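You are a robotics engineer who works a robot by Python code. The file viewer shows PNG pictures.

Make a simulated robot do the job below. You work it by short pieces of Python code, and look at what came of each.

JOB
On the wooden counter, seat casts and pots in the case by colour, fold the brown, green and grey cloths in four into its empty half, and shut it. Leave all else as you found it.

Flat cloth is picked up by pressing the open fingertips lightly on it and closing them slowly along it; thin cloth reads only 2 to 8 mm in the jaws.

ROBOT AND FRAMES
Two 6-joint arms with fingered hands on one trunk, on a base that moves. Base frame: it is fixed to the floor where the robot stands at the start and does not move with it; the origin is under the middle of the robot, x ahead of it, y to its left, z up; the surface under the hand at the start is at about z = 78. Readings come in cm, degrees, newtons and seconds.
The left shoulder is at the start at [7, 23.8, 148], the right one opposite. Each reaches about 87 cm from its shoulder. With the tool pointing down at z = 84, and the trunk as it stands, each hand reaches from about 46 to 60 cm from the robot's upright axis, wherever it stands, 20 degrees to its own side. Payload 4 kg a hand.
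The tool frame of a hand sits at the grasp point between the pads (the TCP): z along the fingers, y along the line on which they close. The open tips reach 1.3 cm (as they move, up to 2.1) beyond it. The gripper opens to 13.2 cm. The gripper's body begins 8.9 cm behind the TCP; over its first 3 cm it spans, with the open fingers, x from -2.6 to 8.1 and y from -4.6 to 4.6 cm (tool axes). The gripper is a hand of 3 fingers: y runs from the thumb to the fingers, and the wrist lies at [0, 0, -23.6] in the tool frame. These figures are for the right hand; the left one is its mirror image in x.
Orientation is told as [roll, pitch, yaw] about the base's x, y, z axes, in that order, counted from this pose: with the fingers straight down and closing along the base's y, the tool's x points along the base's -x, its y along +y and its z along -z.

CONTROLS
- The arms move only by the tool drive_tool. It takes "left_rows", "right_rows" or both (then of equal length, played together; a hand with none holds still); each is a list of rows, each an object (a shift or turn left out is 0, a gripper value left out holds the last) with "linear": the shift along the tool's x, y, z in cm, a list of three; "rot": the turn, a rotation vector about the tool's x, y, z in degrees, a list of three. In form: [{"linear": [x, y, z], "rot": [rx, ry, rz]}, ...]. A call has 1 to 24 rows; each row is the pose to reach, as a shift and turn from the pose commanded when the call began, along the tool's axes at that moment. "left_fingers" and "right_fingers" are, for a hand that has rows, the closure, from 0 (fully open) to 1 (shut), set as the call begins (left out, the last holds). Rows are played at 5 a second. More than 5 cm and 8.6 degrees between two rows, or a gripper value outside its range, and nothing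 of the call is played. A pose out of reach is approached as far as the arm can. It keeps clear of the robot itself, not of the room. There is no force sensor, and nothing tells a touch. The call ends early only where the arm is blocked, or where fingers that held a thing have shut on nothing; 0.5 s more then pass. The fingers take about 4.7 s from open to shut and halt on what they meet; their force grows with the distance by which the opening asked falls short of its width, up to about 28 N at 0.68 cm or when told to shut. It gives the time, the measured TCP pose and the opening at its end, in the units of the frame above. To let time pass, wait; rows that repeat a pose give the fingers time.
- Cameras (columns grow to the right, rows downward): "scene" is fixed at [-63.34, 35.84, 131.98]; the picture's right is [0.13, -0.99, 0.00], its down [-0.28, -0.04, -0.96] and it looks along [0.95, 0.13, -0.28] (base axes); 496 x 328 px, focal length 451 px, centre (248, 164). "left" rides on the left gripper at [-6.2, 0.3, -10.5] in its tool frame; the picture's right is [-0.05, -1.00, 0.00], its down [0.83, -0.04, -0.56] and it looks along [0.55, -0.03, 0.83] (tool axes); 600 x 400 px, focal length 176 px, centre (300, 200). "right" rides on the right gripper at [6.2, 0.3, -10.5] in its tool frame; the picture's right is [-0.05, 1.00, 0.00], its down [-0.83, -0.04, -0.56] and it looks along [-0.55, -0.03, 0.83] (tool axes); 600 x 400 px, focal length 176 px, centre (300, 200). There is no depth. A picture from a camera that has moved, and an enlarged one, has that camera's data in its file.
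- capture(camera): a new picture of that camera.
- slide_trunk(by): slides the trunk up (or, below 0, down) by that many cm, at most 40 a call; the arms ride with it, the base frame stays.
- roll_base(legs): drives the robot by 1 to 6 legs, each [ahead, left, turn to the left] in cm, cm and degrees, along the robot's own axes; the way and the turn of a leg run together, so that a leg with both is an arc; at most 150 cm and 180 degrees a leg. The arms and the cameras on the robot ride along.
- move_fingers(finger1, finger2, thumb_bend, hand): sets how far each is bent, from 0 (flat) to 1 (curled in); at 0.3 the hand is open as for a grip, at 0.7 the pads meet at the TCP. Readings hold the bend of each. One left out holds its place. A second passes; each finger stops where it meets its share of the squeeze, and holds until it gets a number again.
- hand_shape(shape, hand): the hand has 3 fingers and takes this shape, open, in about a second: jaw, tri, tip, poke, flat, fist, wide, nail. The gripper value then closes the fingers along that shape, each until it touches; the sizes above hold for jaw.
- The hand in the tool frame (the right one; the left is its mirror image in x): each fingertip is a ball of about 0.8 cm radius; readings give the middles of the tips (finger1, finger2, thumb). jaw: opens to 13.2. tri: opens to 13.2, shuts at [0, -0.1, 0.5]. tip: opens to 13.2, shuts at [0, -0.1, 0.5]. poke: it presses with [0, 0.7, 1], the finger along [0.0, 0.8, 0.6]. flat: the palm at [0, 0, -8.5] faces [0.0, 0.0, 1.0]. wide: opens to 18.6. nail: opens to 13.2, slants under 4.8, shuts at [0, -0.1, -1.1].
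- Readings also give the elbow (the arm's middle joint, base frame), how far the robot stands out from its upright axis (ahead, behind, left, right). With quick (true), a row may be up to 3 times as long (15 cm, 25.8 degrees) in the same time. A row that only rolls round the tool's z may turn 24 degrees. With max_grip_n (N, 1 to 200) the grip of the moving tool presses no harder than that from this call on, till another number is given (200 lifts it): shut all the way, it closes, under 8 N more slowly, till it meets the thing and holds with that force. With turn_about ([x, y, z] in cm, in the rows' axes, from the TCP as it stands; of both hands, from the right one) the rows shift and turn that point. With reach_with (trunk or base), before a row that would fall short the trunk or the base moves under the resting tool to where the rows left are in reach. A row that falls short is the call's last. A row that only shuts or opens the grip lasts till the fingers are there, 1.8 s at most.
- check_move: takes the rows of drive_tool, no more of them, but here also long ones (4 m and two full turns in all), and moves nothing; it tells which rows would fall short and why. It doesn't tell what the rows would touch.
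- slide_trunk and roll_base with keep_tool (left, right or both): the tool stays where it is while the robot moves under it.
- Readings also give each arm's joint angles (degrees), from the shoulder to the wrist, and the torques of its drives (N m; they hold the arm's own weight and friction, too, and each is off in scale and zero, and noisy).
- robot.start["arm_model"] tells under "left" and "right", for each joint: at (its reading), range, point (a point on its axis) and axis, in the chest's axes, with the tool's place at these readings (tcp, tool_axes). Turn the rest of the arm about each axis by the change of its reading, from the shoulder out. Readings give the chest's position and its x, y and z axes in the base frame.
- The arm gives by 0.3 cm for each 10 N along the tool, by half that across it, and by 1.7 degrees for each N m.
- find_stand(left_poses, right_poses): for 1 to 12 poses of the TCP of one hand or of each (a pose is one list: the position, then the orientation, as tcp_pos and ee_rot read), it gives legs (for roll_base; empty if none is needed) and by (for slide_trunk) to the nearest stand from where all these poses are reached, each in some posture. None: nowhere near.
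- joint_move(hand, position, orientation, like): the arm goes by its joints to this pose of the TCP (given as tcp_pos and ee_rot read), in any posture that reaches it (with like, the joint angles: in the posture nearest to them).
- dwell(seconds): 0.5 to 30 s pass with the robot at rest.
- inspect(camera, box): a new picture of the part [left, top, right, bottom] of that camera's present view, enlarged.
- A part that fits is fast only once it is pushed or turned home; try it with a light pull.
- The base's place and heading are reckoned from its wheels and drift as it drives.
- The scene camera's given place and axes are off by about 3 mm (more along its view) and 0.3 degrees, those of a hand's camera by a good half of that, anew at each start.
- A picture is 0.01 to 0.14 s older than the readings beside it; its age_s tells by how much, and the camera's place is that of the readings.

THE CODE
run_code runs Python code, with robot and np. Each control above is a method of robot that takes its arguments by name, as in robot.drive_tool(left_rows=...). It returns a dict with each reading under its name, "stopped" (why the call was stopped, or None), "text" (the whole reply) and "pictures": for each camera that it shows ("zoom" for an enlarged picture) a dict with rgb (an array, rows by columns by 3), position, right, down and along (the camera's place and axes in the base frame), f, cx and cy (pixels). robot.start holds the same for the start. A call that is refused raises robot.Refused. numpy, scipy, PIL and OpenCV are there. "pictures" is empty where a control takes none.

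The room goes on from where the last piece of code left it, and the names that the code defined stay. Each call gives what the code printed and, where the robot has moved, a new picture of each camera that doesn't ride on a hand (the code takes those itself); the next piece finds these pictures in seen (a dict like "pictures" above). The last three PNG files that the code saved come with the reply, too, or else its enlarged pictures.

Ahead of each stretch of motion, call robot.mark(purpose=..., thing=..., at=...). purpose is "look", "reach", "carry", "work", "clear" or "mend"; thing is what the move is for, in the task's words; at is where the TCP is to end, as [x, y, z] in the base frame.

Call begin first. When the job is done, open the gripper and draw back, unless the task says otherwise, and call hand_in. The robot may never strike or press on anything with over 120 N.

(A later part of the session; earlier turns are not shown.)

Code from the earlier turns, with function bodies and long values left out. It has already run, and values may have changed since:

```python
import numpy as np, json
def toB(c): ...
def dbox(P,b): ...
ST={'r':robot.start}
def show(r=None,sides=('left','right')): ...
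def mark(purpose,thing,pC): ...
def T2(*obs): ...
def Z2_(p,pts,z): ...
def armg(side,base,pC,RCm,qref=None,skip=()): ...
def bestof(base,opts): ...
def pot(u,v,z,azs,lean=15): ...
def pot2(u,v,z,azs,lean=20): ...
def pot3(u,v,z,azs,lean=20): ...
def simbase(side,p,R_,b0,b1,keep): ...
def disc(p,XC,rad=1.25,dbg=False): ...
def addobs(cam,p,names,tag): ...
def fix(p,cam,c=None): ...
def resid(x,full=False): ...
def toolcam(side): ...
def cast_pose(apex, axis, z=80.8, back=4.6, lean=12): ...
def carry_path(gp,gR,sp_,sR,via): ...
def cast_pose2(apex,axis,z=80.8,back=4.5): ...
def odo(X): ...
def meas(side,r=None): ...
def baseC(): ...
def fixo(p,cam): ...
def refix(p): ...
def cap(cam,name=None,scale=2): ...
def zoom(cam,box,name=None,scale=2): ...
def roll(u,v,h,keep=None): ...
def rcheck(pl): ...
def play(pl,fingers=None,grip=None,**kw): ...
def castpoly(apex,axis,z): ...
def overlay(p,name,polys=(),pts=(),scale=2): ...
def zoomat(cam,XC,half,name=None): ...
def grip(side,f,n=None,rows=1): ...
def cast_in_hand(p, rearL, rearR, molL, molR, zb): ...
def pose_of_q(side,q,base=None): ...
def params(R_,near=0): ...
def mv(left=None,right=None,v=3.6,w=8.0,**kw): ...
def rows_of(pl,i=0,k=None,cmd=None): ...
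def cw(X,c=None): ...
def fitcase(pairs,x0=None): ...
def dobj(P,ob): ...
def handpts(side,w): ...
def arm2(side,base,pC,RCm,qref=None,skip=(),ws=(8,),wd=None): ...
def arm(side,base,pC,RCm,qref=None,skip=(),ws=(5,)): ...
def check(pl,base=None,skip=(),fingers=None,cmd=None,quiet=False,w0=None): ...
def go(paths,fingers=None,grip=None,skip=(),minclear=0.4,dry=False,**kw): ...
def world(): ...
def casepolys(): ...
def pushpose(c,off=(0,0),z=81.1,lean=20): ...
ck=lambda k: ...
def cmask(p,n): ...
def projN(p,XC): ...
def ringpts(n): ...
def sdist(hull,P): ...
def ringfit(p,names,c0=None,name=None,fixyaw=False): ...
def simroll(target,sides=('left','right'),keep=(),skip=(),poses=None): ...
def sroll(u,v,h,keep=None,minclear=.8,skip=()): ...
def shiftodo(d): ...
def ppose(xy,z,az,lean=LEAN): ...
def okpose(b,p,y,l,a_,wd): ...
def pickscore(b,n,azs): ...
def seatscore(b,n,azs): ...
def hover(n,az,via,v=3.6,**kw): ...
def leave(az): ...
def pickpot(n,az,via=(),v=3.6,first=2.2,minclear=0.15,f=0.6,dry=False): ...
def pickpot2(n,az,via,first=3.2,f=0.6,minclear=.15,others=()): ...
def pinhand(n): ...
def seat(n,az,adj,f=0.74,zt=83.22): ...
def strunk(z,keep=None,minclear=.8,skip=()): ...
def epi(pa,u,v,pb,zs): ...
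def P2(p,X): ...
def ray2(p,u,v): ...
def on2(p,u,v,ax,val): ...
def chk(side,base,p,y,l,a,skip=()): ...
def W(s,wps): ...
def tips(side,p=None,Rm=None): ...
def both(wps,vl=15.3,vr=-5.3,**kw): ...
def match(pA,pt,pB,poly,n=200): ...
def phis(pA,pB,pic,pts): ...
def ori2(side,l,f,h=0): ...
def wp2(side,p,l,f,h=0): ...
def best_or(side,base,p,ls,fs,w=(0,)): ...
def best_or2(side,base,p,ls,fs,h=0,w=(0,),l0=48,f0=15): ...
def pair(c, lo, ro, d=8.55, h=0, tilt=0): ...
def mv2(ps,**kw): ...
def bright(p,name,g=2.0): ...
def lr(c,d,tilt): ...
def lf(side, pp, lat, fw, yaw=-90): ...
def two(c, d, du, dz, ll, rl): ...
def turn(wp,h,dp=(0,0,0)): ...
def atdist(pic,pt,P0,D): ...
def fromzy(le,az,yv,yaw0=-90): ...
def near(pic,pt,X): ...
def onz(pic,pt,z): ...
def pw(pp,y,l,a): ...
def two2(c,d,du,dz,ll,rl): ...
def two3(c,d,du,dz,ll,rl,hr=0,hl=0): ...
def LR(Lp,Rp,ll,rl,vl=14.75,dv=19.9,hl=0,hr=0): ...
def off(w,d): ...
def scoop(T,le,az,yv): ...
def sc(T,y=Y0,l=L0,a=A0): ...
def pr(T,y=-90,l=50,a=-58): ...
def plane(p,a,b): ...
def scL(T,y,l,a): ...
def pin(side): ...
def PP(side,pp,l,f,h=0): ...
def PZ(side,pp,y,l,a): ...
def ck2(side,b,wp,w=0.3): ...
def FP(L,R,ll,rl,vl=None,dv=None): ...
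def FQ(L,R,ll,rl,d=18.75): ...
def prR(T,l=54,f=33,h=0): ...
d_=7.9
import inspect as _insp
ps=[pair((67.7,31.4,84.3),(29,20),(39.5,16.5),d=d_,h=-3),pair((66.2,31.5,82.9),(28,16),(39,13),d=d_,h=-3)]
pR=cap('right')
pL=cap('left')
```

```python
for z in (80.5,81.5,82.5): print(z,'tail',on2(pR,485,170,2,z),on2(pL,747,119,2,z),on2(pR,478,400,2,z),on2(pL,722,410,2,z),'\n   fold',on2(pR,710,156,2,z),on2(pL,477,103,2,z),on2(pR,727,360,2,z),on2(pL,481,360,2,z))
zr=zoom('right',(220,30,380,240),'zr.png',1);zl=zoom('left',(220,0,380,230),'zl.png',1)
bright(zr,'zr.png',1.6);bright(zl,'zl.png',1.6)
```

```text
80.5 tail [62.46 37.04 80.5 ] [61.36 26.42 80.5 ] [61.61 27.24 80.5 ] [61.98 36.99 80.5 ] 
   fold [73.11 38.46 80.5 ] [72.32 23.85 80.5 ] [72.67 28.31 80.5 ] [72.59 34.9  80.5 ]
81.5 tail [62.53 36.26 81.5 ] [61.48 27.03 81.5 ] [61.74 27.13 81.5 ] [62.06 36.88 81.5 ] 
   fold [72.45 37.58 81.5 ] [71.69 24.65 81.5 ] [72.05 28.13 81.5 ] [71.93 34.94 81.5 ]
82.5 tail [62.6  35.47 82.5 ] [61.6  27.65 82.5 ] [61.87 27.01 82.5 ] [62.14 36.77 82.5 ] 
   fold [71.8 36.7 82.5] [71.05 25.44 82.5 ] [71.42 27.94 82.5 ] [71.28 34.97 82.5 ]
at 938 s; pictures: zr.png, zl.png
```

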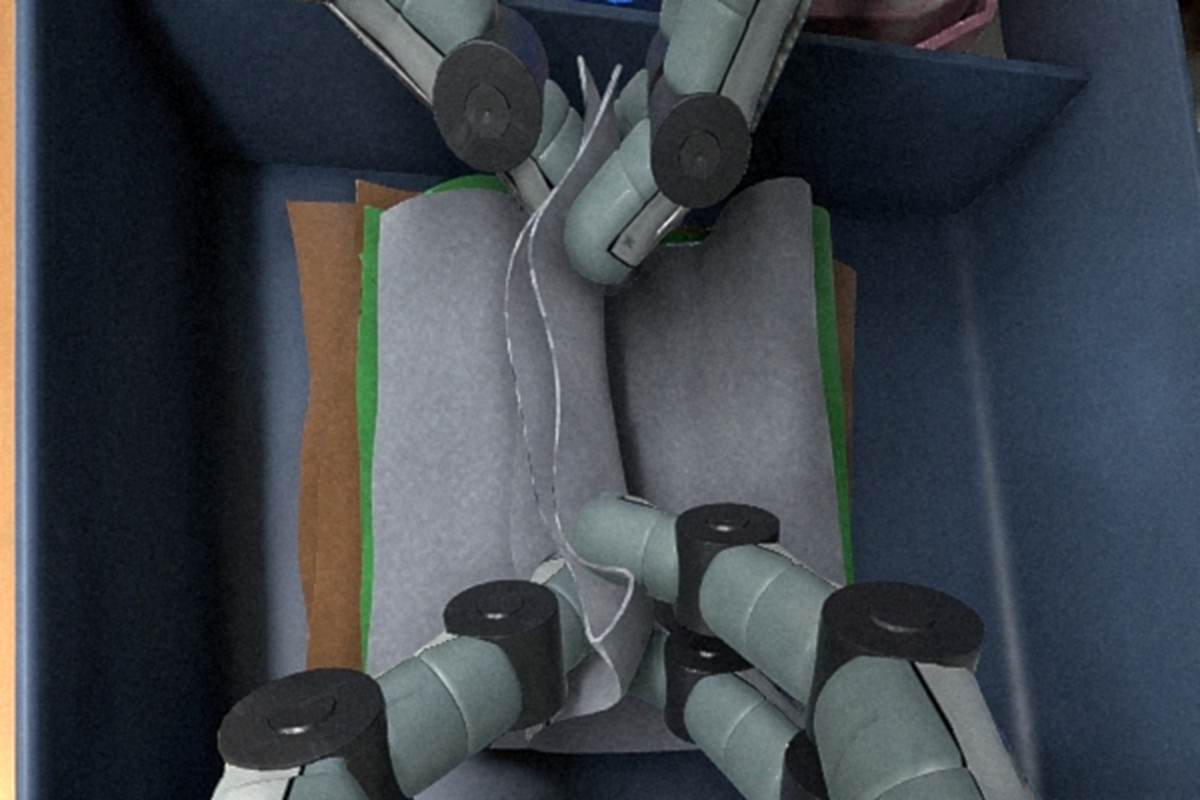

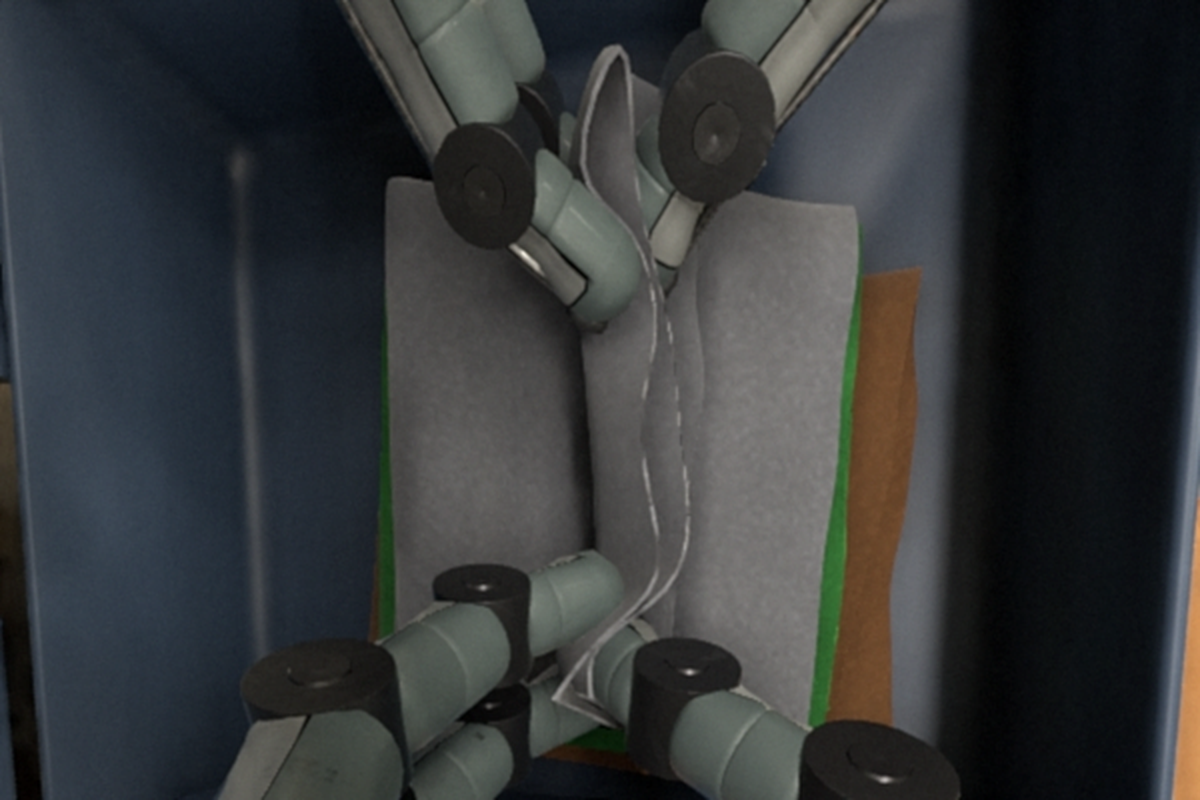

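```python
L0,R0_=ps[-1]
Lw=[off(L0,d) for d in ((-0.6,.3,1.3),(-2,.5,3.2),(-4,.3,6.5))]
Rw=[off(R0_,d) for d in ((-.5,-.5,1.3),(-1.9,-1.5,3.2),(-4,-3,6.5))]
for a,b in zip([L0]+Lw,[R0_]+Rw): print(ck2('left',baseC(),a,1.5),ck2('right',baseC(),b,1.5))
```

```text
(18.0, 'cfront', 2.08, 'th2') (10.3, 'cfront', 1.73, 'th2')
(18.2, 'divider', 2.4, 'f0') (9.9, 'cfront', 2.32, 'th2')
(18.3, 'cfront', 3.18, 'th1') (8.7, 'cfront', 3.0, 'th1')
(15.9, 'shelf', 1.46, 'wrist') (7.9, 'shelf', 3.68, 'wrist')
at 938 s; pictures: none, as the robot has not moved
```

```python
mark('clear','grey cloth',(62.2,31.5,89.3))
grip(['left','right'],1-1.5/13.2)
r=mv(left=Lw,right=Rw,v=1.6)
pR=cap('right');pL=cap('left');bright(pR,'r.png',1.5);bright(pL,'l.png',1.5)
```

```text
t 940.4 left w 1.48 tips [[-1.19, 1.55, 0.54], [1.23, 1.59, 0.52], [-0.04, -1.64, 0.43]] pos [66.16 35.67 83.43]
t 940.4 right w 1.65 tips [[1.25, 1.62, 0.52], [-1.29, 1.6, 0.51], [0.08, -1.74, 0.42]] pos [65.78 27.2  83.42]
left 7 rows; [('shelf', 1.46, 'wrist', 7), ('divider', 2.17, 'f0', 1), ('cfront', 2.18, 'th2', 1), ('led', 2.63, 'fore', 7)] margin (15.9, 7, array([ 41.,  -5.,   0.,  71.,  26., -99.,  -4.])) dq 6 end [ 41.  -5.   0.  71.  26. -99.  -4.]
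right 7 rows; [('cfront', 1.82, 'th2', 1), ('cright', 2.59, 'f1', 1)] margin (8.0, 6, array([ 32.,  -9.,   0.,  80.,  27., -91.,  14.])) dq 4 end [ 31.  -9.   0.  83.  27. -93.  15.]
t 942.4 stopped None base [ -0.5  20.6   7.1 122.7]
  left [62.12 35.94 89.91] z [ 0.22 -0.48 -0.85] y [ 0.96 -0.05  0.28] w 1.48 q [41.0, -5.6, 0.0, 72.1, 25.6, -99.8, -3.7] err [-0.16 -0.07  0.04]
  right [61.8  24.19 89.88] z [ 0.2   0.62 -0.76] y [ 0.97 -0.05  0.22] w 1.62 q [31.1, -8.6, 0.0, 84.2, 27.8, -93.4, 15.6] err [-0.08 -0.03  0.06]
at 942 s; pictures: scene, r.png, l.png
```

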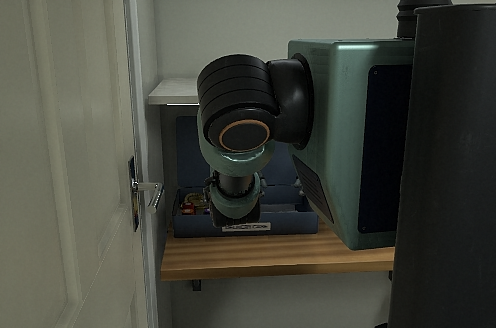

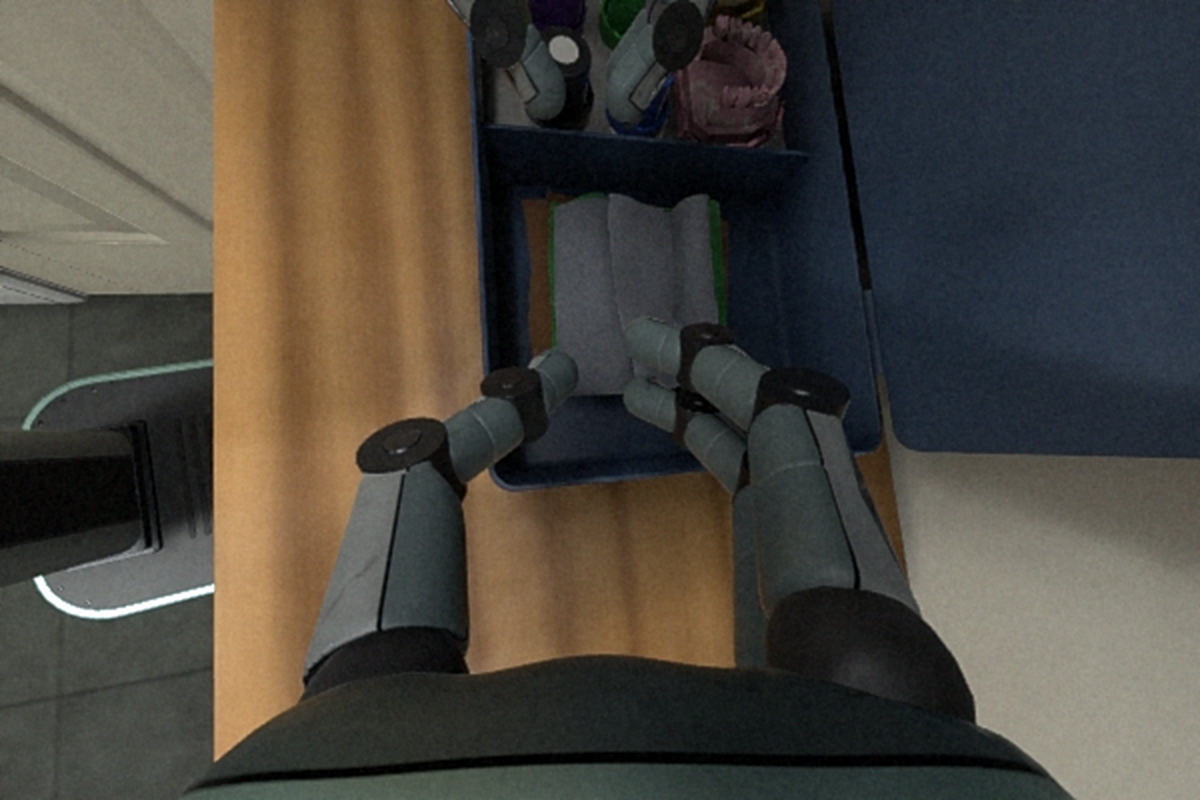

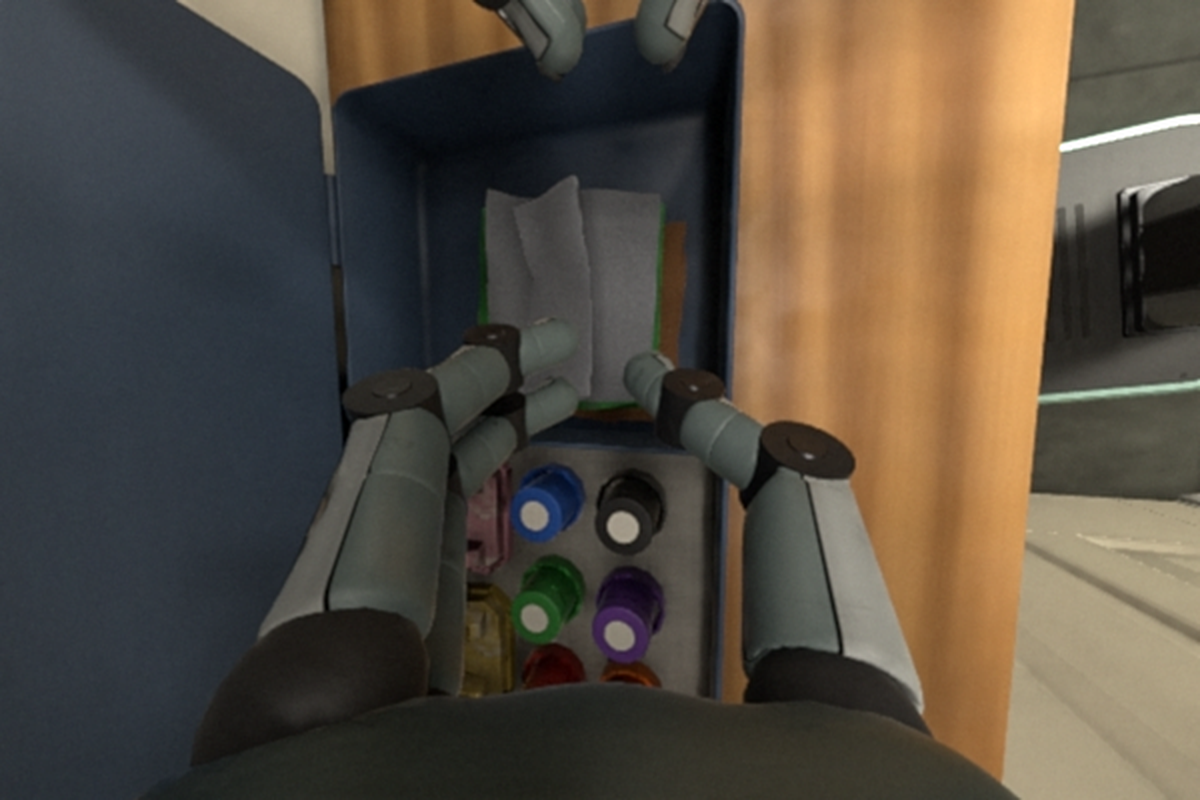

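```python
zr=zoom('right',(250,80,385,215));zl=zoom('left',(225,75,360,220))
bright(zr,'zr.png',1.8);bright(zl,'zl.png',1.6)
print(zr['rgb'].shape,zl['rgb'].shape)
```

```text
(400, 600, 3) (400, 600, 3)
at 942 s; pictures: zr.png, zl.png
```

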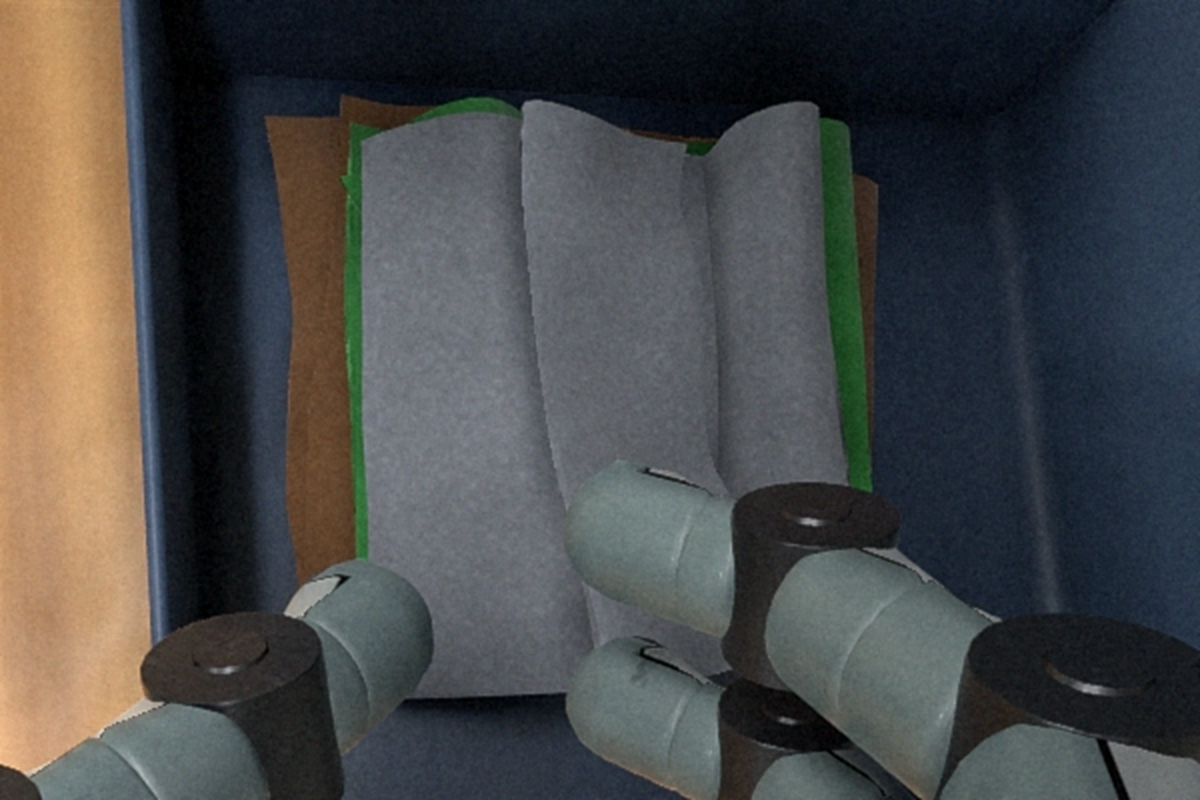

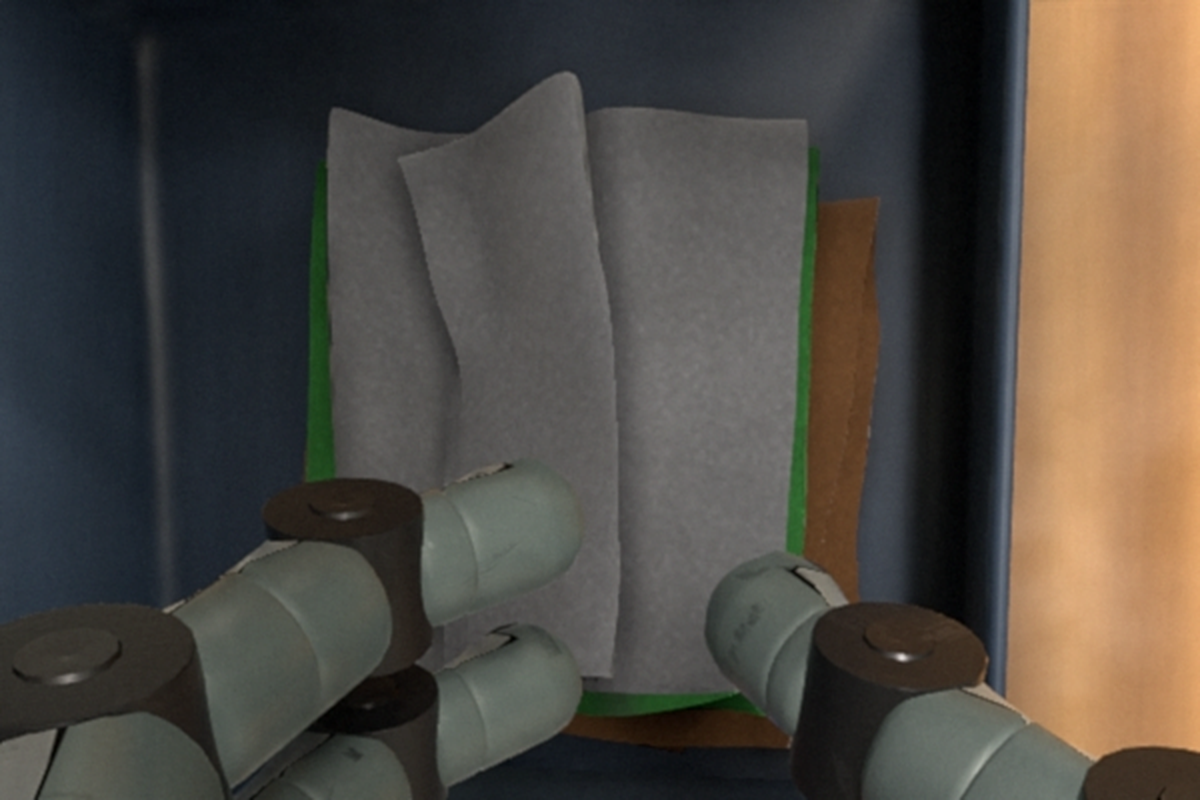

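```python
print('left-end crease',T2((zr,526,102),(zl,611,677)))
print('tail left corner',on2(zr,362,140,2,80.5))
creL=[(568,72),(580,90),(590,170),(600,260),(612,350),(620,480),(620,580),(611,677)]
edgL=[(398,158),(412,210),(432,290),(458,360),(458,420),(452,480)]
for pt in [(524,200),(533,300),(545,420),(560,490),(597,640)]: print('crease',pt,match(zr,pt,zl,creL))
for pt in [(684,143),(690,250),(700,380),(712,450),(728,490)]: print('edge',pt,match(zr,pt,zl,edgL+[(445,560),(443,660)]))
foldL=[(332,108),(328,200),(332,350),(336,478)]
for pt in [(825,300),(835,380),(846,470)]: print('fold',pt,match(zr,pt,zl,foldL))
tailL=[(806,121),(800,300),(793,430),(786,550)]
for pt in [(364,250),(366,400),(369,550)]: print('tail',pt,match(zr,pt,zl,tailL))
for z in (80.5,81,81.5,82): print(z,on2(zl,398,158,2,z),on2(zr,684,143,2,z),on2(zl,568,72,2,z),on2(zl,458,360,2,z),on2(zr,707,160,2,z),on2(zr,718,440,2,z))
```

```text
left-end crease (array([65.28, 37.22, 81.42]), [0.2, 0.2])
tail left corner [62.04 36.88 80.5 ]
crease (524, 200) (array([62.82, 29.85, 89.88]), 0.0, (np.float64(583.0), np.float64(114.0)))
crease (533, 300) (array([63.35, 29.52, 88.01]), 0.0, (np.float64(589.0), np.float64(160.0)))
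crease (545, 420) (array([64.21, 28.92, 85.02]), 0.0, (np.float64(594.0), np.float64(206.0)))
crease (560, 490) (array([64.33, 27.68, 85.06]), 0.0, (np.float64(585.0), np.float64(129.0)))
crease (597, 640) (array([65.43, 25.45, 82.72]), 0.02, (np.float64(568.0), np.float64(72.0)))
edge (684, 143) (array([65.2 , 30.96, 89.45]), 0.0, (np.float64(421.0), np.float64(245.0)))
edge (690, 250) (array([66.19, 30.8 , 87.13]), 0.0, (np.float64(433.0), np.float64(292.0)))
edge (700, 380) (array([67.68, 30.15, 83.71]), 0.0, (np.float64(443.0), np.float64(319.0)))
edge (712, 450) (array([68.66, 29.45, 81.78]), 0.0, (np.float64(441.0), np.float64(314.0)))
edge (728, 490) (array([68.99, 28.62, 81.64]), 0.0, (np.float64(429.0), np.float64(277.0)))
fold (825, 300) (array([70.26, 31.68, 83.78]), 0.15, (np.float64(334.0), np.float64(407.0)))
fold (835, 380) (array([73.13, 32.03, 79.11]), 0.14, (np.float64(336.0), np.float64(463.0)))
fold (846, 470) (array([76.03, 31.28, 74.41]), 0.13, (np.float64(336.0), np.float64(463.0)))
tail (364, 250) (array([61.64, 34.31, 80.64]), 0.23, (np.float64(787.0), np.float64(539.0)))
tail (366, 400) (array([62.34, 34.1 , 73.14]), 0.1, (np.float64(786.0), np.float64(548.0)))
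tail (369, 550) (array([62.72, 31.24, 67.48]), 0.0, (np.float64(791.0), np.float64(472.0)))
80.5 [70.24 25.54 80.5 ] [69.4  37.11 80.5 ] [66.15 24.25 80.5 ] [68.88 30.1  80.5 ] [69.91 36.72 80.5 ] [69.42 30.12 80.5 ]
81 [69.98 25.78 81.  ] [69.16 36.77 81.  ] [65.99 24.52 81.  ] [68.65 30.23 81.  ] [69.67 36.39 81.  ] [69.18 29.94 81.  ]
81.5 [69.71 26.02 81.5 ] [68.93 36.43 81.5 ] [65.82 24.79 81.5 ] [68.42 30.36 81.5 ] [69.42 36.05 81.5 ] [68.95 29.76 81.5 ]
82 [69.45 26.26 82.  ] [68.69 36.08 82.  ] [65.65 25.06 82.  ] [68.18 30.49 82.  ] [69.17 35.72 82.  ] [68.71 29.58 82.  ]
at 942 s; pictures: none, as the robot has not moved
```

```python
import linecache
ks=[k for k in linecache.cache if k.startswith('<') or 'piece' in k or 'code' in k.split('/')[-1][:6]]
print(len(ks),ks[:3],ks[-3:])
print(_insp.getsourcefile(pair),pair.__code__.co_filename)
```

```text
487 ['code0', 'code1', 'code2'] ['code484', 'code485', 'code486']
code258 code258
at 942 s; pictures: none, as the robot has not moved
```

```python
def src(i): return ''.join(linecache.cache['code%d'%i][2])
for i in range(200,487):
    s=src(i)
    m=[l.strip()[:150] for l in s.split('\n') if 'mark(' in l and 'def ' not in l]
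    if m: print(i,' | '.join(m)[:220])
```

```text
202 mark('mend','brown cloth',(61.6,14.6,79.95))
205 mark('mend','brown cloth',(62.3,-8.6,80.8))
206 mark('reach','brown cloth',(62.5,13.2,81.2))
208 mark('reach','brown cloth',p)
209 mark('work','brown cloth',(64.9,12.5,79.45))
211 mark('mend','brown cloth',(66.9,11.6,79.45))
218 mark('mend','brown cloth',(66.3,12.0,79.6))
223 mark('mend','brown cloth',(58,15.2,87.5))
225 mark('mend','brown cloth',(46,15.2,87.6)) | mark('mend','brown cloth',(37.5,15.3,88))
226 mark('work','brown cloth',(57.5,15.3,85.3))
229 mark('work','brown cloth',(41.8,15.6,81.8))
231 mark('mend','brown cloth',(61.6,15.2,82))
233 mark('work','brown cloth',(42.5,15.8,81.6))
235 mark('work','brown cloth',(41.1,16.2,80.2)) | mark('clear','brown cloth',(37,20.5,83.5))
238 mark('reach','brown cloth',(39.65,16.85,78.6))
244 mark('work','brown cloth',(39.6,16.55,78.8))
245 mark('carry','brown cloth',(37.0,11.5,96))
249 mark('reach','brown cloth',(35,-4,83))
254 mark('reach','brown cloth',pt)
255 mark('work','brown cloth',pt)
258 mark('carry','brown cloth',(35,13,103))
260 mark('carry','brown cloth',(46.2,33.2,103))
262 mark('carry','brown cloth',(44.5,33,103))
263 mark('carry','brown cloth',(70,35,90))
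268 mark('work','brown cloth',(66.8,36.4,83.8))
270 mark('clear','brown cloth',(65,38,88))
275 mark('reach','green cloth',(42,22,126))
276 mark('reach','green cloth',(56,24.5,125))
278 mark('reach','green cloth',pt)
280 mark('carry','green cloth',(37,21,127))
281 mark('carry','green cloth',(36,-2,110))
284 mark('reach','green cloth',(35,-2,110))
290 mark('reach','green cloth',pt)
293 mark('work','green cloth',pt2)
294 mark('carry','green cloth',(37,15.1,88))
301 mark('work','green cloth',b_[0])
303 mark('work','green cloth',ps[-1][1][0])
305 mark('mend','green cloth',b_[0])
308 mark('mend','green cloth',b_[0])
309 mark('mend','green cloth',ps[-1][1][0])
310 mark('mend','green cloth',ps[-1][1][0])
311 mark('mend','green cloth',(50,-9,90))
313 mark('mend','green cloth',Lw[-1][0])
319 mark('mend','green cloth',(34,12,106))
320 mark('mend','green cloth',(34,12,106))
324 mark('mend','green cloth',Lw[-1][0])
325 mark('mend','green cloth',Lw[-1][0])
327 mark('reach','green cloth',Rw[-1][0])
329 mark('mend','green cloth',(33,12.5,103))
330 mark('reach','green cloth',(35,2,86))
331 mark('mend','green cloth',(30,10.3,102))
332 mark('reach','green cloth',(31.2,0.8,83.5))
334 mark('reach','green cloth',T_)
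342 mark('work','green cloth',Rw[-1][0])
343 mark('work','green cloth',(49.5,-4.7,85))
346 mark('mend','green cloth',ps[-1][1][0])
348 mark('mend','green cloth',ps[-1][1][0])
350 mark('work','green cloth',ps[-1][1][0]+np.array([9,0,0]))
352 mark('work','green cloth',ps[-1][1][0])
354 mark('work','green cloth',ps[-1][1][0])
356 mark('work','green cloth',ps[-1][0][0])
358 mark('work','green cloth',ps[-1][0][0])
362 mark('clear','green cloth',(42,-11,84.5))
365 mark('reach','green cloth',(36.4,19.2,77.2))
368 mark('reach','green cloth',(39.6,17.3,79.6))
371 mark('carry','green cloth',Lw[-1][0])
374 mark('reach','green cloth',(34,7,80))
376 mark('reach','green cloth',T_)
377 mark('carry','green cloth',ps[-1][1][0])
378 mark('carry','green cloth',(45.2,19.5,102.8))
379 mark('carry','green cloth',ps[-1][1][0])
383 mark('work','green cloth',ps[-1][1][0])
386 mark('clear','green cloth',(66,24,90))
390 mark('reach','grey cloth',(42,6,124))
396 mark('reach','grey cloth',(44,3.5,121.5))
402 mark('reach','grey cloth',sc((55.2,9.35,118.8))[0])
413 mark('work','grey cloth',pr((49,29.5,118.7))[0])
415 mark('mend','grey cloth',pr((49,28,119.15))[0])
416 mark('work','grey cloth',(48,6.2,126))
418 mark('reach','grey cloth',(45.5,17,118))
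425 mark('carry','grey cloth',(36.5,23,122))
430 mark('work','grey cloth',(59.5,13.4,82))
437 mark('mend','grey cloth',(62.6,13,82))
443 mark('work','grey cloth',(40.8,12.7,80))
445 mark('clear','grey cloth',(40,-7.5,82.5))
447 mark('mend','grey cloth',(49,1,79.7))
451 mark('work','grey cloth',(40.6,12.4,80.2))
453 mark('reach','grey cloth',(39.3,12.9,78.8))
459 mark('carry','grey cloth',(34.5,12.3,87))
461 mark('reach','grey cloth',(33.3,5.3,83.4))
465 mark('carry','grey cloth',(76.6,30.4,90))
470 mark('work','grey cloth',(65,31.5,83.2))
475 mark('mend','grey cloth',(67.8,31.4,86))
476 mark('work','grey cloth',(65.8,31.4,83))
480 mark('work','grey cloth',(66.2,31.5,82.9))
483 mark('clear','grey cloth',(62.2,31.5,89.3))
at 942 s; pictures: none, as the robot has not moved
```

```python
def ft(side,T,l,f,h=-3):
    fr=np.array([-1.2 if side=='right' else 1.2,0.45,0.45]);R_=ori2(side,l,f,h)
    return wp2(side,np.array(T,float)-R_@fr,l,f,h)
for l,f in ((35,0),(35,10),(42,0),(42,8),(48,5)):
    print('l,f',l,f)
    for u in (70,66,64.5,63.5):
        print('  ',u,ck2('left',baseC(),ft('left',(u,34.5,81.5),l,f),0.0),ck2('right',baseC(),ft('right',(u,28,81.5),l,f),0.0))
```

```text
l,f 35 0
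   70 None None
   66 None (12.6, 'cfloor', 2.26, 'f0')
   64.5 None (11.8, 'cfront', 1.59, 'th2')
   63.5 None (9.1, 'cfront', 0.79, 'th1')
l,f 35 10
   70 None (11.7, 'cfloor', 2.33, 'f0')
   66 (6.7, 'cfront', 1.57, 'th2') (6.3, 'cfront', 1.5, 'th2')
   64.5 (18.6, 'cfront', 0.42, 'th2') (2.6, 'cfront', 0.37, 'th2')
   63.5 (18.5, 'cfront', -0.22, 'th1') (0.1, 'cfront', -0.25, 'th1')
l,f 42 0
   70 None None
   66 None (14.9, 'cright', 2.2, 'f2')
   64.5 None (14.3, 'cfront', 1.33, 'th2')
   63.5 None (13.1, 'cfront', 0.62, 'th1')
l,f 42 8
   70 None (4.9, 'cfloor', 2.32, 'f0')
   66 None (12.7, 'cfront', 1.61, 'th2')
   64.5 (3.1, 'cfront', 0.46, 'th2') (9.2, 'cfront', 0.38, 'th2')
   63.5 (13.0, 'cfront', -0.11, 'th1') (6.9, 'cfront', -0.17, 'th1')
l,f 48 5
   70 None None
   66 None (16.2, 'cright', 1.59, 'f2')
   64.5 None (15.3, 'cfront', 0.51, 'th2')
   63.5 None (13.1, 'cfront', -0.0, 'th1')
at 942 s; pictures: none, as the robot has not moved
```

```python
zr0,zl0=zr,zl
Rw=[ft('right',(66.5,28.5,87),37,12),ft('right',(69.2,31.3,83.6),36,10)]
Lw=[wp2('left',(63,38.5,90),33,19,-3),wp2('left',(64.5,40.5,90.3),38,22,-3)]
r=mv(left=Lw,right=Rw,v=2.0,dry=True,fingers={'right':1.0})
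```

```text
left 7 rows; [('handle', -0.24, 'elbow', 7), ('shelf', 1.56, 'wrist', 1), ('led', 2.71, 'fore', 1)] margin (16.2, 1, array([ 41.,  -5.,   0.,  70.,  27., -99.,  -4.])) dq 4 end [ 45.   4.   0.  60.  45. -92. -13.]
right 7 rows; [] margin (5.4, 3, array([ 38., -12.,   0.,  69.,  23., -86.,  15.])) dq 12 end [ 52. -13.   0.  37.  24. -70.  12.]
at 942 s; pictures: scene
```

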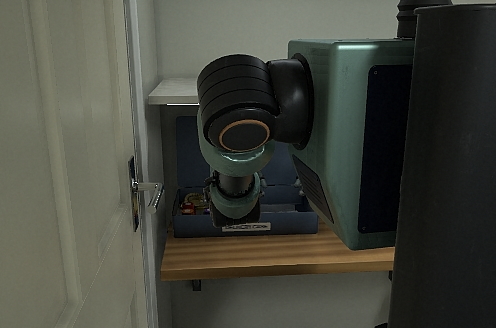

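```python
for p,l,f in (((64,39,90),30,22),((64,38.5,90.5),30,24),((65,39,90.5),28,22),((63.5,38,91),30,25)):
    print(p,l,f,ck2('left',baseC(),wp2('left',p,l,f,-3),1.5))
Lw=[wp2('left',(63,37.3,90.2),29,20,-3),wp2('left',(64,38.5,90.5),30,24,-3)]
r=mv(left=Lw,right=Rw,v=2.0,dry=True,fingers={'right':1.0})
```

```text
(64, 39, 90) 30 22 (21.4, 'shelf', 2.41, 'wrist')
(64, 38.5, 90.5) 30 24 (22.0, 'shelf', 2.19, 'wrist')
(65, 39, 90.5) 28 22 (21.7, 'shelf', 1.54, 'wrist')
(63.5, 38, 91) 30 25 (21.5, 'shelf', 1.84, 'wrist')
left 7 rows; [('shelf', 1.48, 'wrist', 1), ('led', 2.61, 'wrist', 3), ('handle', 2.8, 'elbow', 7)] margin (16.2, 1, array([ 41.,  -5.,   0.,  71.,  26., -99.,  -4.])) dq 2 end [ 40.  -1.   0.  72.  33. -93.  -9.]
right 7 rows; [] margin (5.4, 3, array([ 38., -12.,   0.,  69.,  23., -86.,  15.])) dq 12 end [ 52. -13.   0.  37.  24. -70.  12.]
at 942 s; pictures: scene
```

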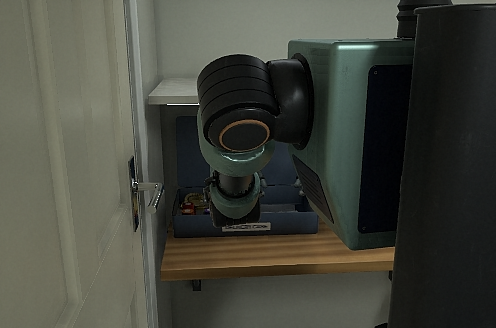

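```python
mark('mend','grey cloth',Rw[-1][0])
r=mv(left=Lw,right=Rw,v=2.0,fingers={'right':1.0})
print(tips('right'),ST['r']['right_fingertips'])
zr=zoom('right',(235,110,370,245));zl=zoom('left',(235,65,370,200))
bright(zr,'zr.png',1.8);bright(zl,'zl.png',1.6)
```

```text
left 7 rows; [('shelf', 1.48, 'wrist', 1), ('led', 2.61, 'wrist', 3), ('handle', 2.8, 'elbow', 7)] margin (16.2, 1, array([ 41.,  -5.,   0.,  71.,  26., -99.,  -4.])) dq 2 end [ 40.  -1.   0.  72.  33. -93.  -9.]
right 7 rows; [] margin (5.4, 3, array([ 38., -12.,   0.,  69.,  23., -86.,  15.])) dq 12 end [ 52. -13.   0.  37.  24. -70.  12.]
t 944.9 stopped None base [ -0.5  20.6   7.1 122.7]
  left [63.86 38.42 90.59] z [ 0.33 -0.52 -0.79] y [ 0.91 -0.05  0.41] w 1.48 q [39.6, -1.2, 0.0, 73.5, 32.5, -93.7, -8.2] err [-0.14 -0.08  0.09]
  right [68.62 32.08 84.67] z [ 0.17  0.58 -0.79] y [ 0.98 -0.05  0.18] w 0.0 q [51.5, -13.4, 0.0, 39.6, 23.8, -71.6, 12.0] err [0.01 0.04 0.09]
[[69.03 33.35 85.04]
 [69.11 31.28 83.73]
 [68.14 32.3  84.49]] [[1.22, 0.41, 0.52], [-1.23, 0.36, 0.37], [0.11, -0.51, 0.19]]
at 945 s; pictures: scene, zr.png, zl.png
```

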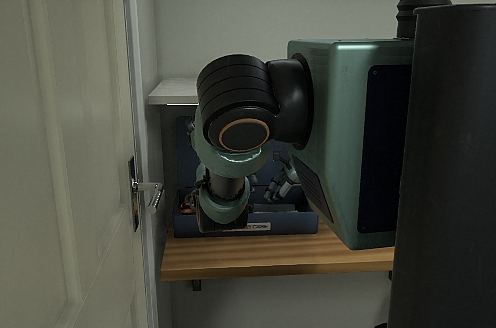

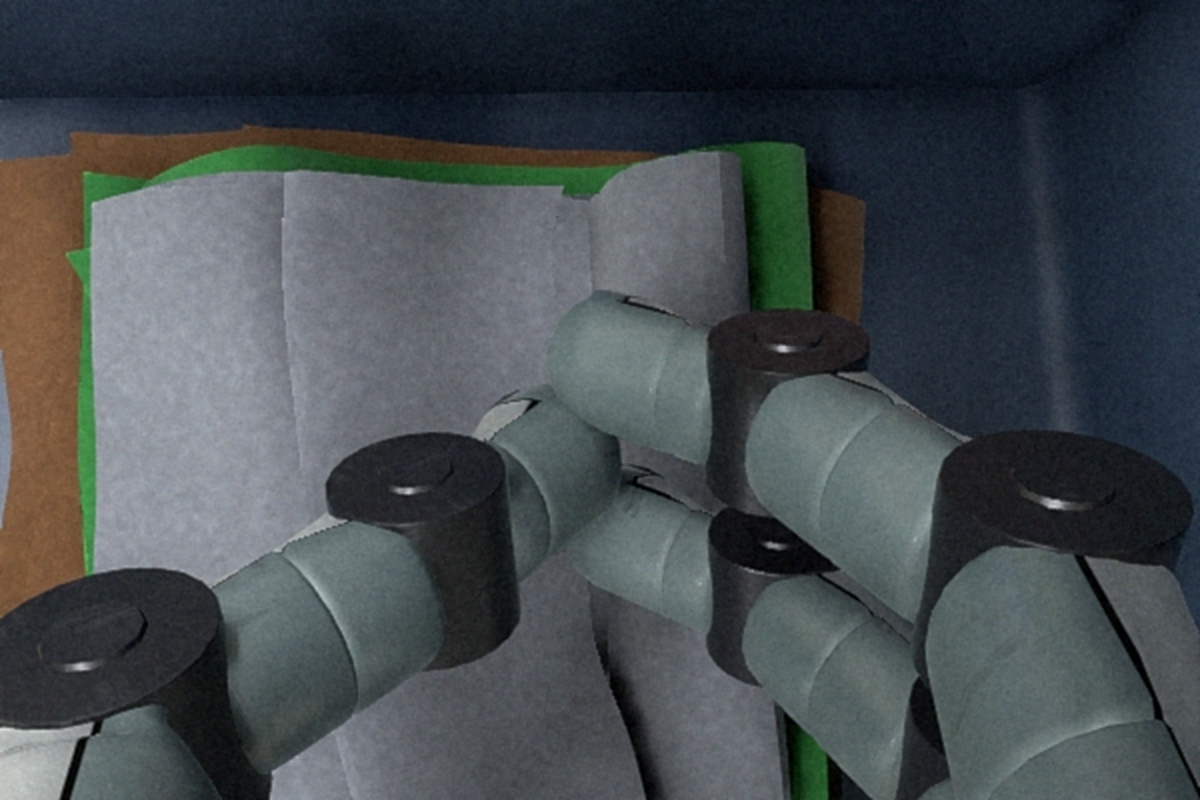

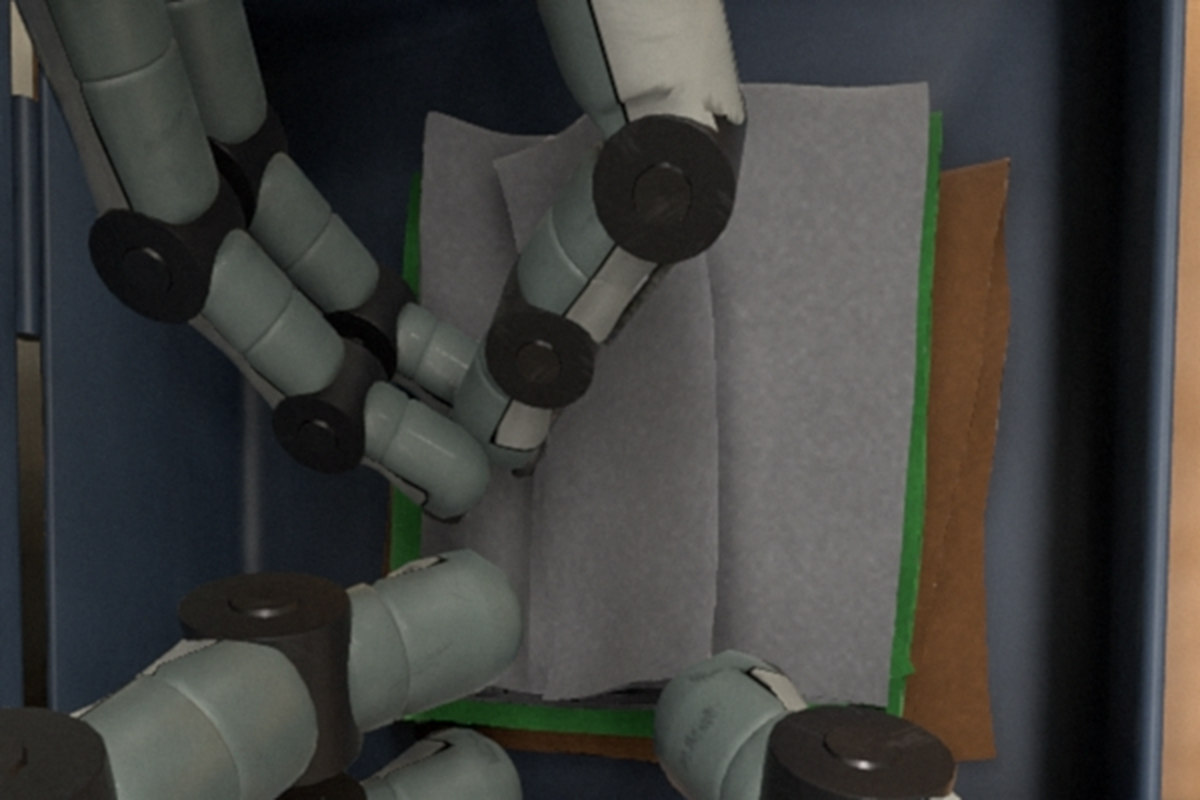

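```python
print('flapL',T2((zr,562,186),(zr0,684,143),(zl,543,698)))
print('innerL',T2((zr,590,198),(zl,528,693)))
print('tailL',T2((zr,92,204),(zr0,362,140),(zl,888,707)))
print('flapR',T2((zl,493,161),(zl0,398,158)))
for pt in [(590,600),(597,650),(620,710),(643,798)]: print(pt,match(zr,pt,zl0,edgL+[(445,560)]))
from scipy import ndimage as ndi
def hp(p):
    g=p['rgb'].astype(float).mean(2);return ndi.gaussian_filter(g,1.0)-ndi.gaussian_filter(g,5)
def projC(p,X):
    XB=np.array([toB(x) for x in X.reshape(-1,3)])
    d=XB-np.array(p['position']);z=d@np.array(p['along'])
    return (p['cx']+p['f']*(d@np.array(p['right']))/z),(p['cy']+p['f']*(d@np.array(p['down']))/z)
print(P2(zr,np.array([68.9,36.5,81.2])),[2*a for a in projC(zr,np.array([68.9,36.5,81.2]))])
```

```text
flapL (array([69.51, 37.39, 79.96]), [0.08, 0.13, 0.2])
innerL (array([70.04, 37.27, 79.42]), [0.12, 0.12])
tailL (array([62.03, 37.7 , 79.16]), [0.07, 0.18, 0.23])
flapR (array([70.25, 25.52, 80.45]), [0.02, 0.02])
(590, 600) (array([69.55, 30.57, 79.13]), 0.01, (np.float64(458.0), np.float64(395.0)))
(597, 650) (array([69.61, 29.7 , 78.96]), 0.01, (np.float64(458.0), np.float64(360.0)))
(620, 710) (array([69.86, 28.7 , 79.28]), 0.0, (np.float64(441.0), np.float64(315.0)))
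(643, 798) (array([69.98, 27.36, 79.99]), 0.0, (np.float64(422.0), np.float64(248.0)))
[532. 213.] [array([532.05]), array([213.29])]
at 945 s; pictures: none, as the robot has not moved
```

```python
def sweep(pa,pb,us,vs,zs=np.arange(78.4,82.6,.1),r=0.45):
    A,B=hp(pa),hp(pb);g=np.linspace(-r,r,21);gu,gv=np.meshgrid(g*.8,g*1.6)
    o0=toB(np.zeros(3));M=np.column_stack([toB(e)-o0 for e in np.eye(3)])
    def sm(p,I,X):
        d=X@M.T+o0-np.array(p['position']);z=d@np.array(p['along'])
        x=p['cx']+p['f']*(d@np.array(p['right']))/z;y=p['cy']+p['f']*(d@np.array(p['down']))/z
        return ndi.map_coordinates(I,[y,x],order=1,mode='nearest')
    out={}
    for v in vs:
        row=[]
        for u in us:
            best=(-1,0)
            for z in zs:
                X=np.column_stack([u+gu.ravel(),v+gv.ravel(),np.full(gu.size,z)]);a=sm(pa,A,X);a=a-a.mean()
                for du in (-.3,-.2,-.1,0,.1,.2,.3):
                    b=sm(pb,B,X+[du,0,0]);b=b-b.mean();c=a@b/np.sqrt((a@a)*(b@b)+1e-9)
                    if c>best[0]: best=(c,z)
            row.append('%4.1f(%d)'%(best[1],best[0]*10) if best[0]>.35 else '   -   ')
        print(v,' '.join(row))
us=np.arange(63,73.1,1);print('    ',us)
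sweep(zl0,zl,us,[36,35,34,33,32,31,30,28.5,27])
print();sweep(zr0,zr,us,[36,35,34,33,28.5,27])
```

```text
[63. 64. 65. 66. 67. 68. 69. 70. 71. 72. 73.]
36    -    82.5(7) 81.8(9) 78.4(8)    -       -    80.6(5) 78.6(4) 82.5(4)    -       -   
35    -    82.5(8) 80.6(9) 78.4(8)    -       -    81.6(5) 79.6(6) 81.7(4) 81.1(6) 78.8(6)
34 80.1(7) 80.5(8) 79.5(9) 79.1(8) 79.3(3) 82.0(5) 81.2(7) 79.3(7) 81.7(3) 81.1(5) 80.2(6)
33 79.9(8) 80.4(8) 79.5(9) 78.4(9) 80.8(3)    -    81.5(4) 78.4(4) 78.4(3)    -    81.1(4)
32 79.9(8) 80.3(8) 81.6(9) 78.4(8) 80.4(6)    -    78.4(3) 78.5(5)    -    78.7(4)    -   
31 79.8(8) 80.2(8) 81.6(9) 78.4(8) 80.3(6)    -       -       -    78.8(3) 78.8(4) 80.9(5)
30 79.8(8) 80.2(8) 81.7(9) 78.4(8)    -       -    79.5(3)    -    79.2(3) 82.4(5) 80.7(3)
28.5 79.7(7) 80.0(8) 79.4(6) 78.5(9) 82.5(3)    -    82.5(7) 79.8(5) 82.5(8) 82.1(5) 80.3(5)
27 80.0(7) 80.1(7) 80.3(5) 79.9(3)    -    80.7(3) 81.7(8) 81.1(9) 81.5(9) 81.0(9) 79.3(7)

36 78.4(3) 82.3(3) 81.5(7) 81.5(5)    -    80.4(4) 80.2(4) 81.9(7) 82.4(8) 81.3(8) 80.5(7)
35 80.2(4) 80.4(5) 81.1(7) 81.3(5)    -    80.3(5) 80.2(4)    -       -    81.7(6) 81.4(6)
34 79.9(3) 80.4(4) 81.1(7)    -       -       -       -       -    82.5(6) 78.4(4)    -   
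33 79.7(4) 80.2(4) 81.4(5)    -    80.0(3)    -    78.6(3) 79.4(4) 82.5(7) 80.6(5)    -   
28.5    -       -    82.0(3)    -       -       -    80.8(3) 80.5(5)    -    82.5(3)    -   
27    -       -    82.2(5) 79.1(6)    -       -    80.2(6) 80.1(8)    -       -       -
at 945 s; pictures: none, as the robot has not moved
```

```python
for z in (79.2,79.6,80):
    print(z,'zr0 top',[on2(zr0,*p,2,z)[:2].round(1) for p in [(686,220),(692,300),(700,380)]],'inner',[on2(zr0,*p,2,z)[:2].round(1) for p in [(710,220),(714,300),(718,380)]])
    print('   zl top',[on2(zl,*p,2,z)[:2].round(1) for p in [(548,450),(546,550)]],'inner',[on2(zl,*p,2,z)[:2].round(1) for p in [(532,490),(530,550)]])
za=zoom('left',(275,120,335,190));bright(za,'za.png',2.0)
for T,l,f in (((69.4,32,80.1),36,10),((66.5,32,80.4),36,5),((65,32,81),36,2),((64,32,82.3),36,2),((63,32,84),36,4)):
    print(T,ck2('right',baseC(),ft('right',T,l,f),0.0))
```

```text
79.2 zr0 top [array([69.8, 36. ]), array([69.8, 34. ]), array([69.7, 32.1])] inner [array([70.5, 36.1]), array([70.3, 34. ]), array([70.2, 32.1])]
   zl top [array([69.5, 31.6]), array([69.5, 33.9])] inner [array([69.9, 32.5]), array([70. , 33.9])]
79.6 zr0 top [array([69.7, 35.8]), array([69.6, 33.8]), array([69.6, 31.9])] inner [array([70.3, 35.8]), array([70.1, 33.8]), array([70. , 31.9])]
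   zl top [array([69.3, 31.7]), array([69.4, 34. ])] inner [array([69.7, 32.6]), array([69.8, 33.9])]
80 zr0 top [array([69.5, 35.6]), array([69.4, 33.6]), array([69.4, 31.7])] inner [array([70.1, 35.6]), array([69.9, 33.6]), array([69.8, 31.7])]
   zl top [array([69.1, 31.8]), array([69.2, 34.1])] inner [array([69.5, 32.7]), array([69.6, 34. ])]
(69.4, 32, 80.1) (-4.0, 'cfloor', 0.93, 'f0')
(66.5, 32, 80.4) (9.1, 'cfloor', 1.19, 'f0')
(65, 32, 81) (7.3, 'cfront', 1.27, 'th2')
(64, 32, 82.3) (3.3, 'cfront', 1.45, 'th1')
(63, 32, 84) (-2.1, 'cfront', 1.76, 'th1')
at 945 s; pictures: za.png
```

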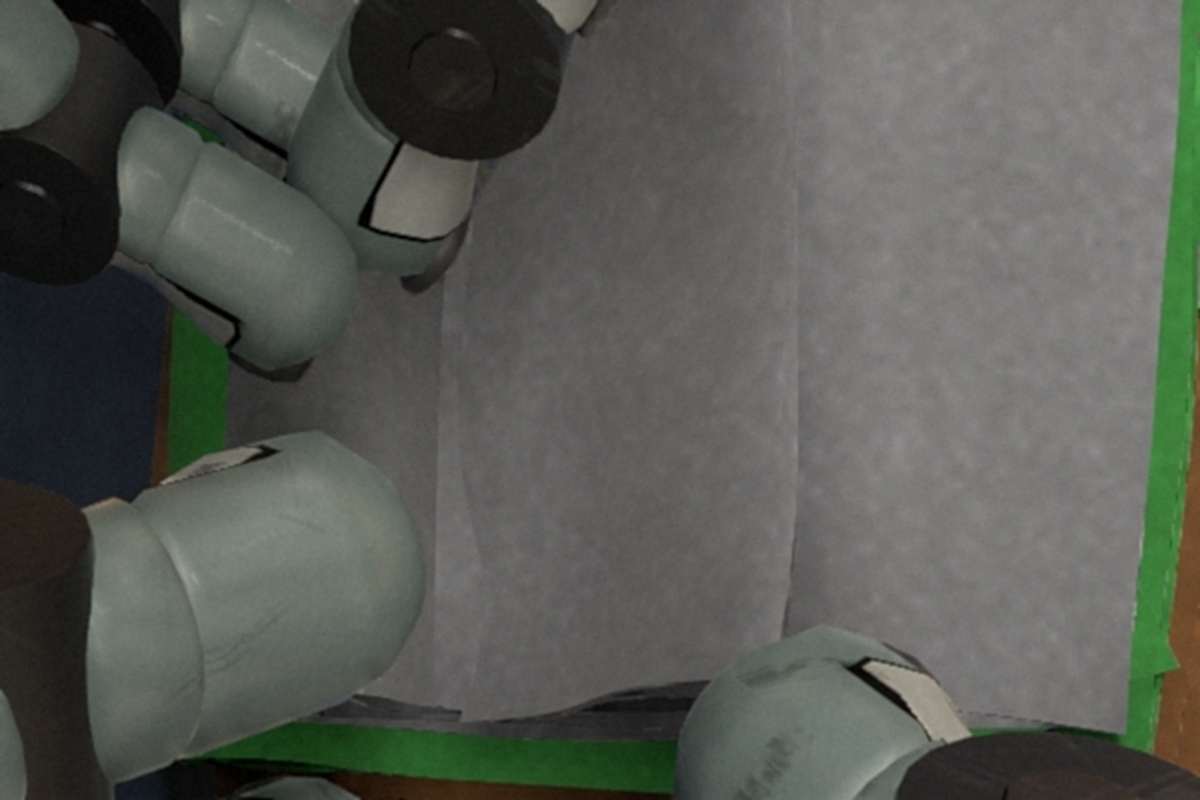

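```python
def ft(side,T,l,f,h=-3):
    fr=np.array([-1.23 if side=='right' else 1.23,0.36,0.37]);R_=ori2(side,l,f,h)
    return wp2(side,np.array(T,float)-R_@fr,l,f,h)
for T in ((70.3,31.5,80.3),(68,31.5,80.3),(66,31.5,80.7),(64.8,31.5,81.6),(63.6,31.5,83.5)):
    print(T)
    for l in (38,43):
        print('   l',l,[(f,)+(lambda o:o and (o[0],o[1],o[2]))(ck2('right',baseC(),ft('right',T,l,f),0.0)) if ck2('right',baseC(),ft('right',T,l,f),0.0) else None for f in (4,10,16,22)])
```

```text
(70.3, 31.5, 80.3)
   l 38 [None, None, (16, 9.1, 'cfloor', 1.15), (22, 5.7, 'cfloor', 1.21)]
   l 43 [None, None, (16, 7.1, 'cfloor', 1.16), (22, 9.5, 'cfloor', 1.21)]
(68, 31.5, 80.3)
   l 38 [None, (10, 10.0, 'cfloor', 1.1), (16, 4.2, 'cfloor', 1.15), (22, -0.9, 'cfloor', 1.21)]
   l 43 [None, (10, 11.7, 'cfloor', 1.11), (16, 7.8, 'cfloor', 1.16), (22, 3.1, 'cfloor', 1.21)]
(66, 31.5, 80.7)
   l 38 [(4, 10.0, 'cfloor', 1.45), (10, 3.8, 'cfront', 1.28), (16, -1.6, 'cfront', 0.85), (22, -6.7, 'cfront', 0.5)]
   l 43 [(4, 11.6, 'cfloor', 1.46), (10, 7.0, 'cfront', 1.29), (16, 2.2, 'cfront', 0.9), (22, -2.4, 'cfront', 0.57)]
(64.8, 31.5, 81.6)
   l 38 [(4, 5.8, 'cfront', 1.27), (10, 0.1, 'cfront', 0.55), (16, -5.3, 'cfront', -0.15), (22, -10.7, 'cfront', -0.7)]
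   l 43 [(4, 8.5, 'cfront', 1.11), (10, 3.4, 'cfront', 0.41), (16, -1.4, 'cfront', -0.23), (22, -6.2, 'cfront', -0.63)]
(63.6, 31.5, 83.5)
   l 38 [(4, 1.7, 'cfront', 1.83), (10, -3.9, 'cfront', 1.34), (16, -9.5, 'cfront', 0.85), (22, -15.2, 'cfront', 0.35)]
   l 43 [(4, 4.6, 'cfront', 1.74), (10, -0.3, 'cfront', 1.26), (16, -5.4, 'cfront', 0.76), (22, -10.4, 'cfront', 0.19)]
at 945 s; pictures: none, as the robot has not moved
```

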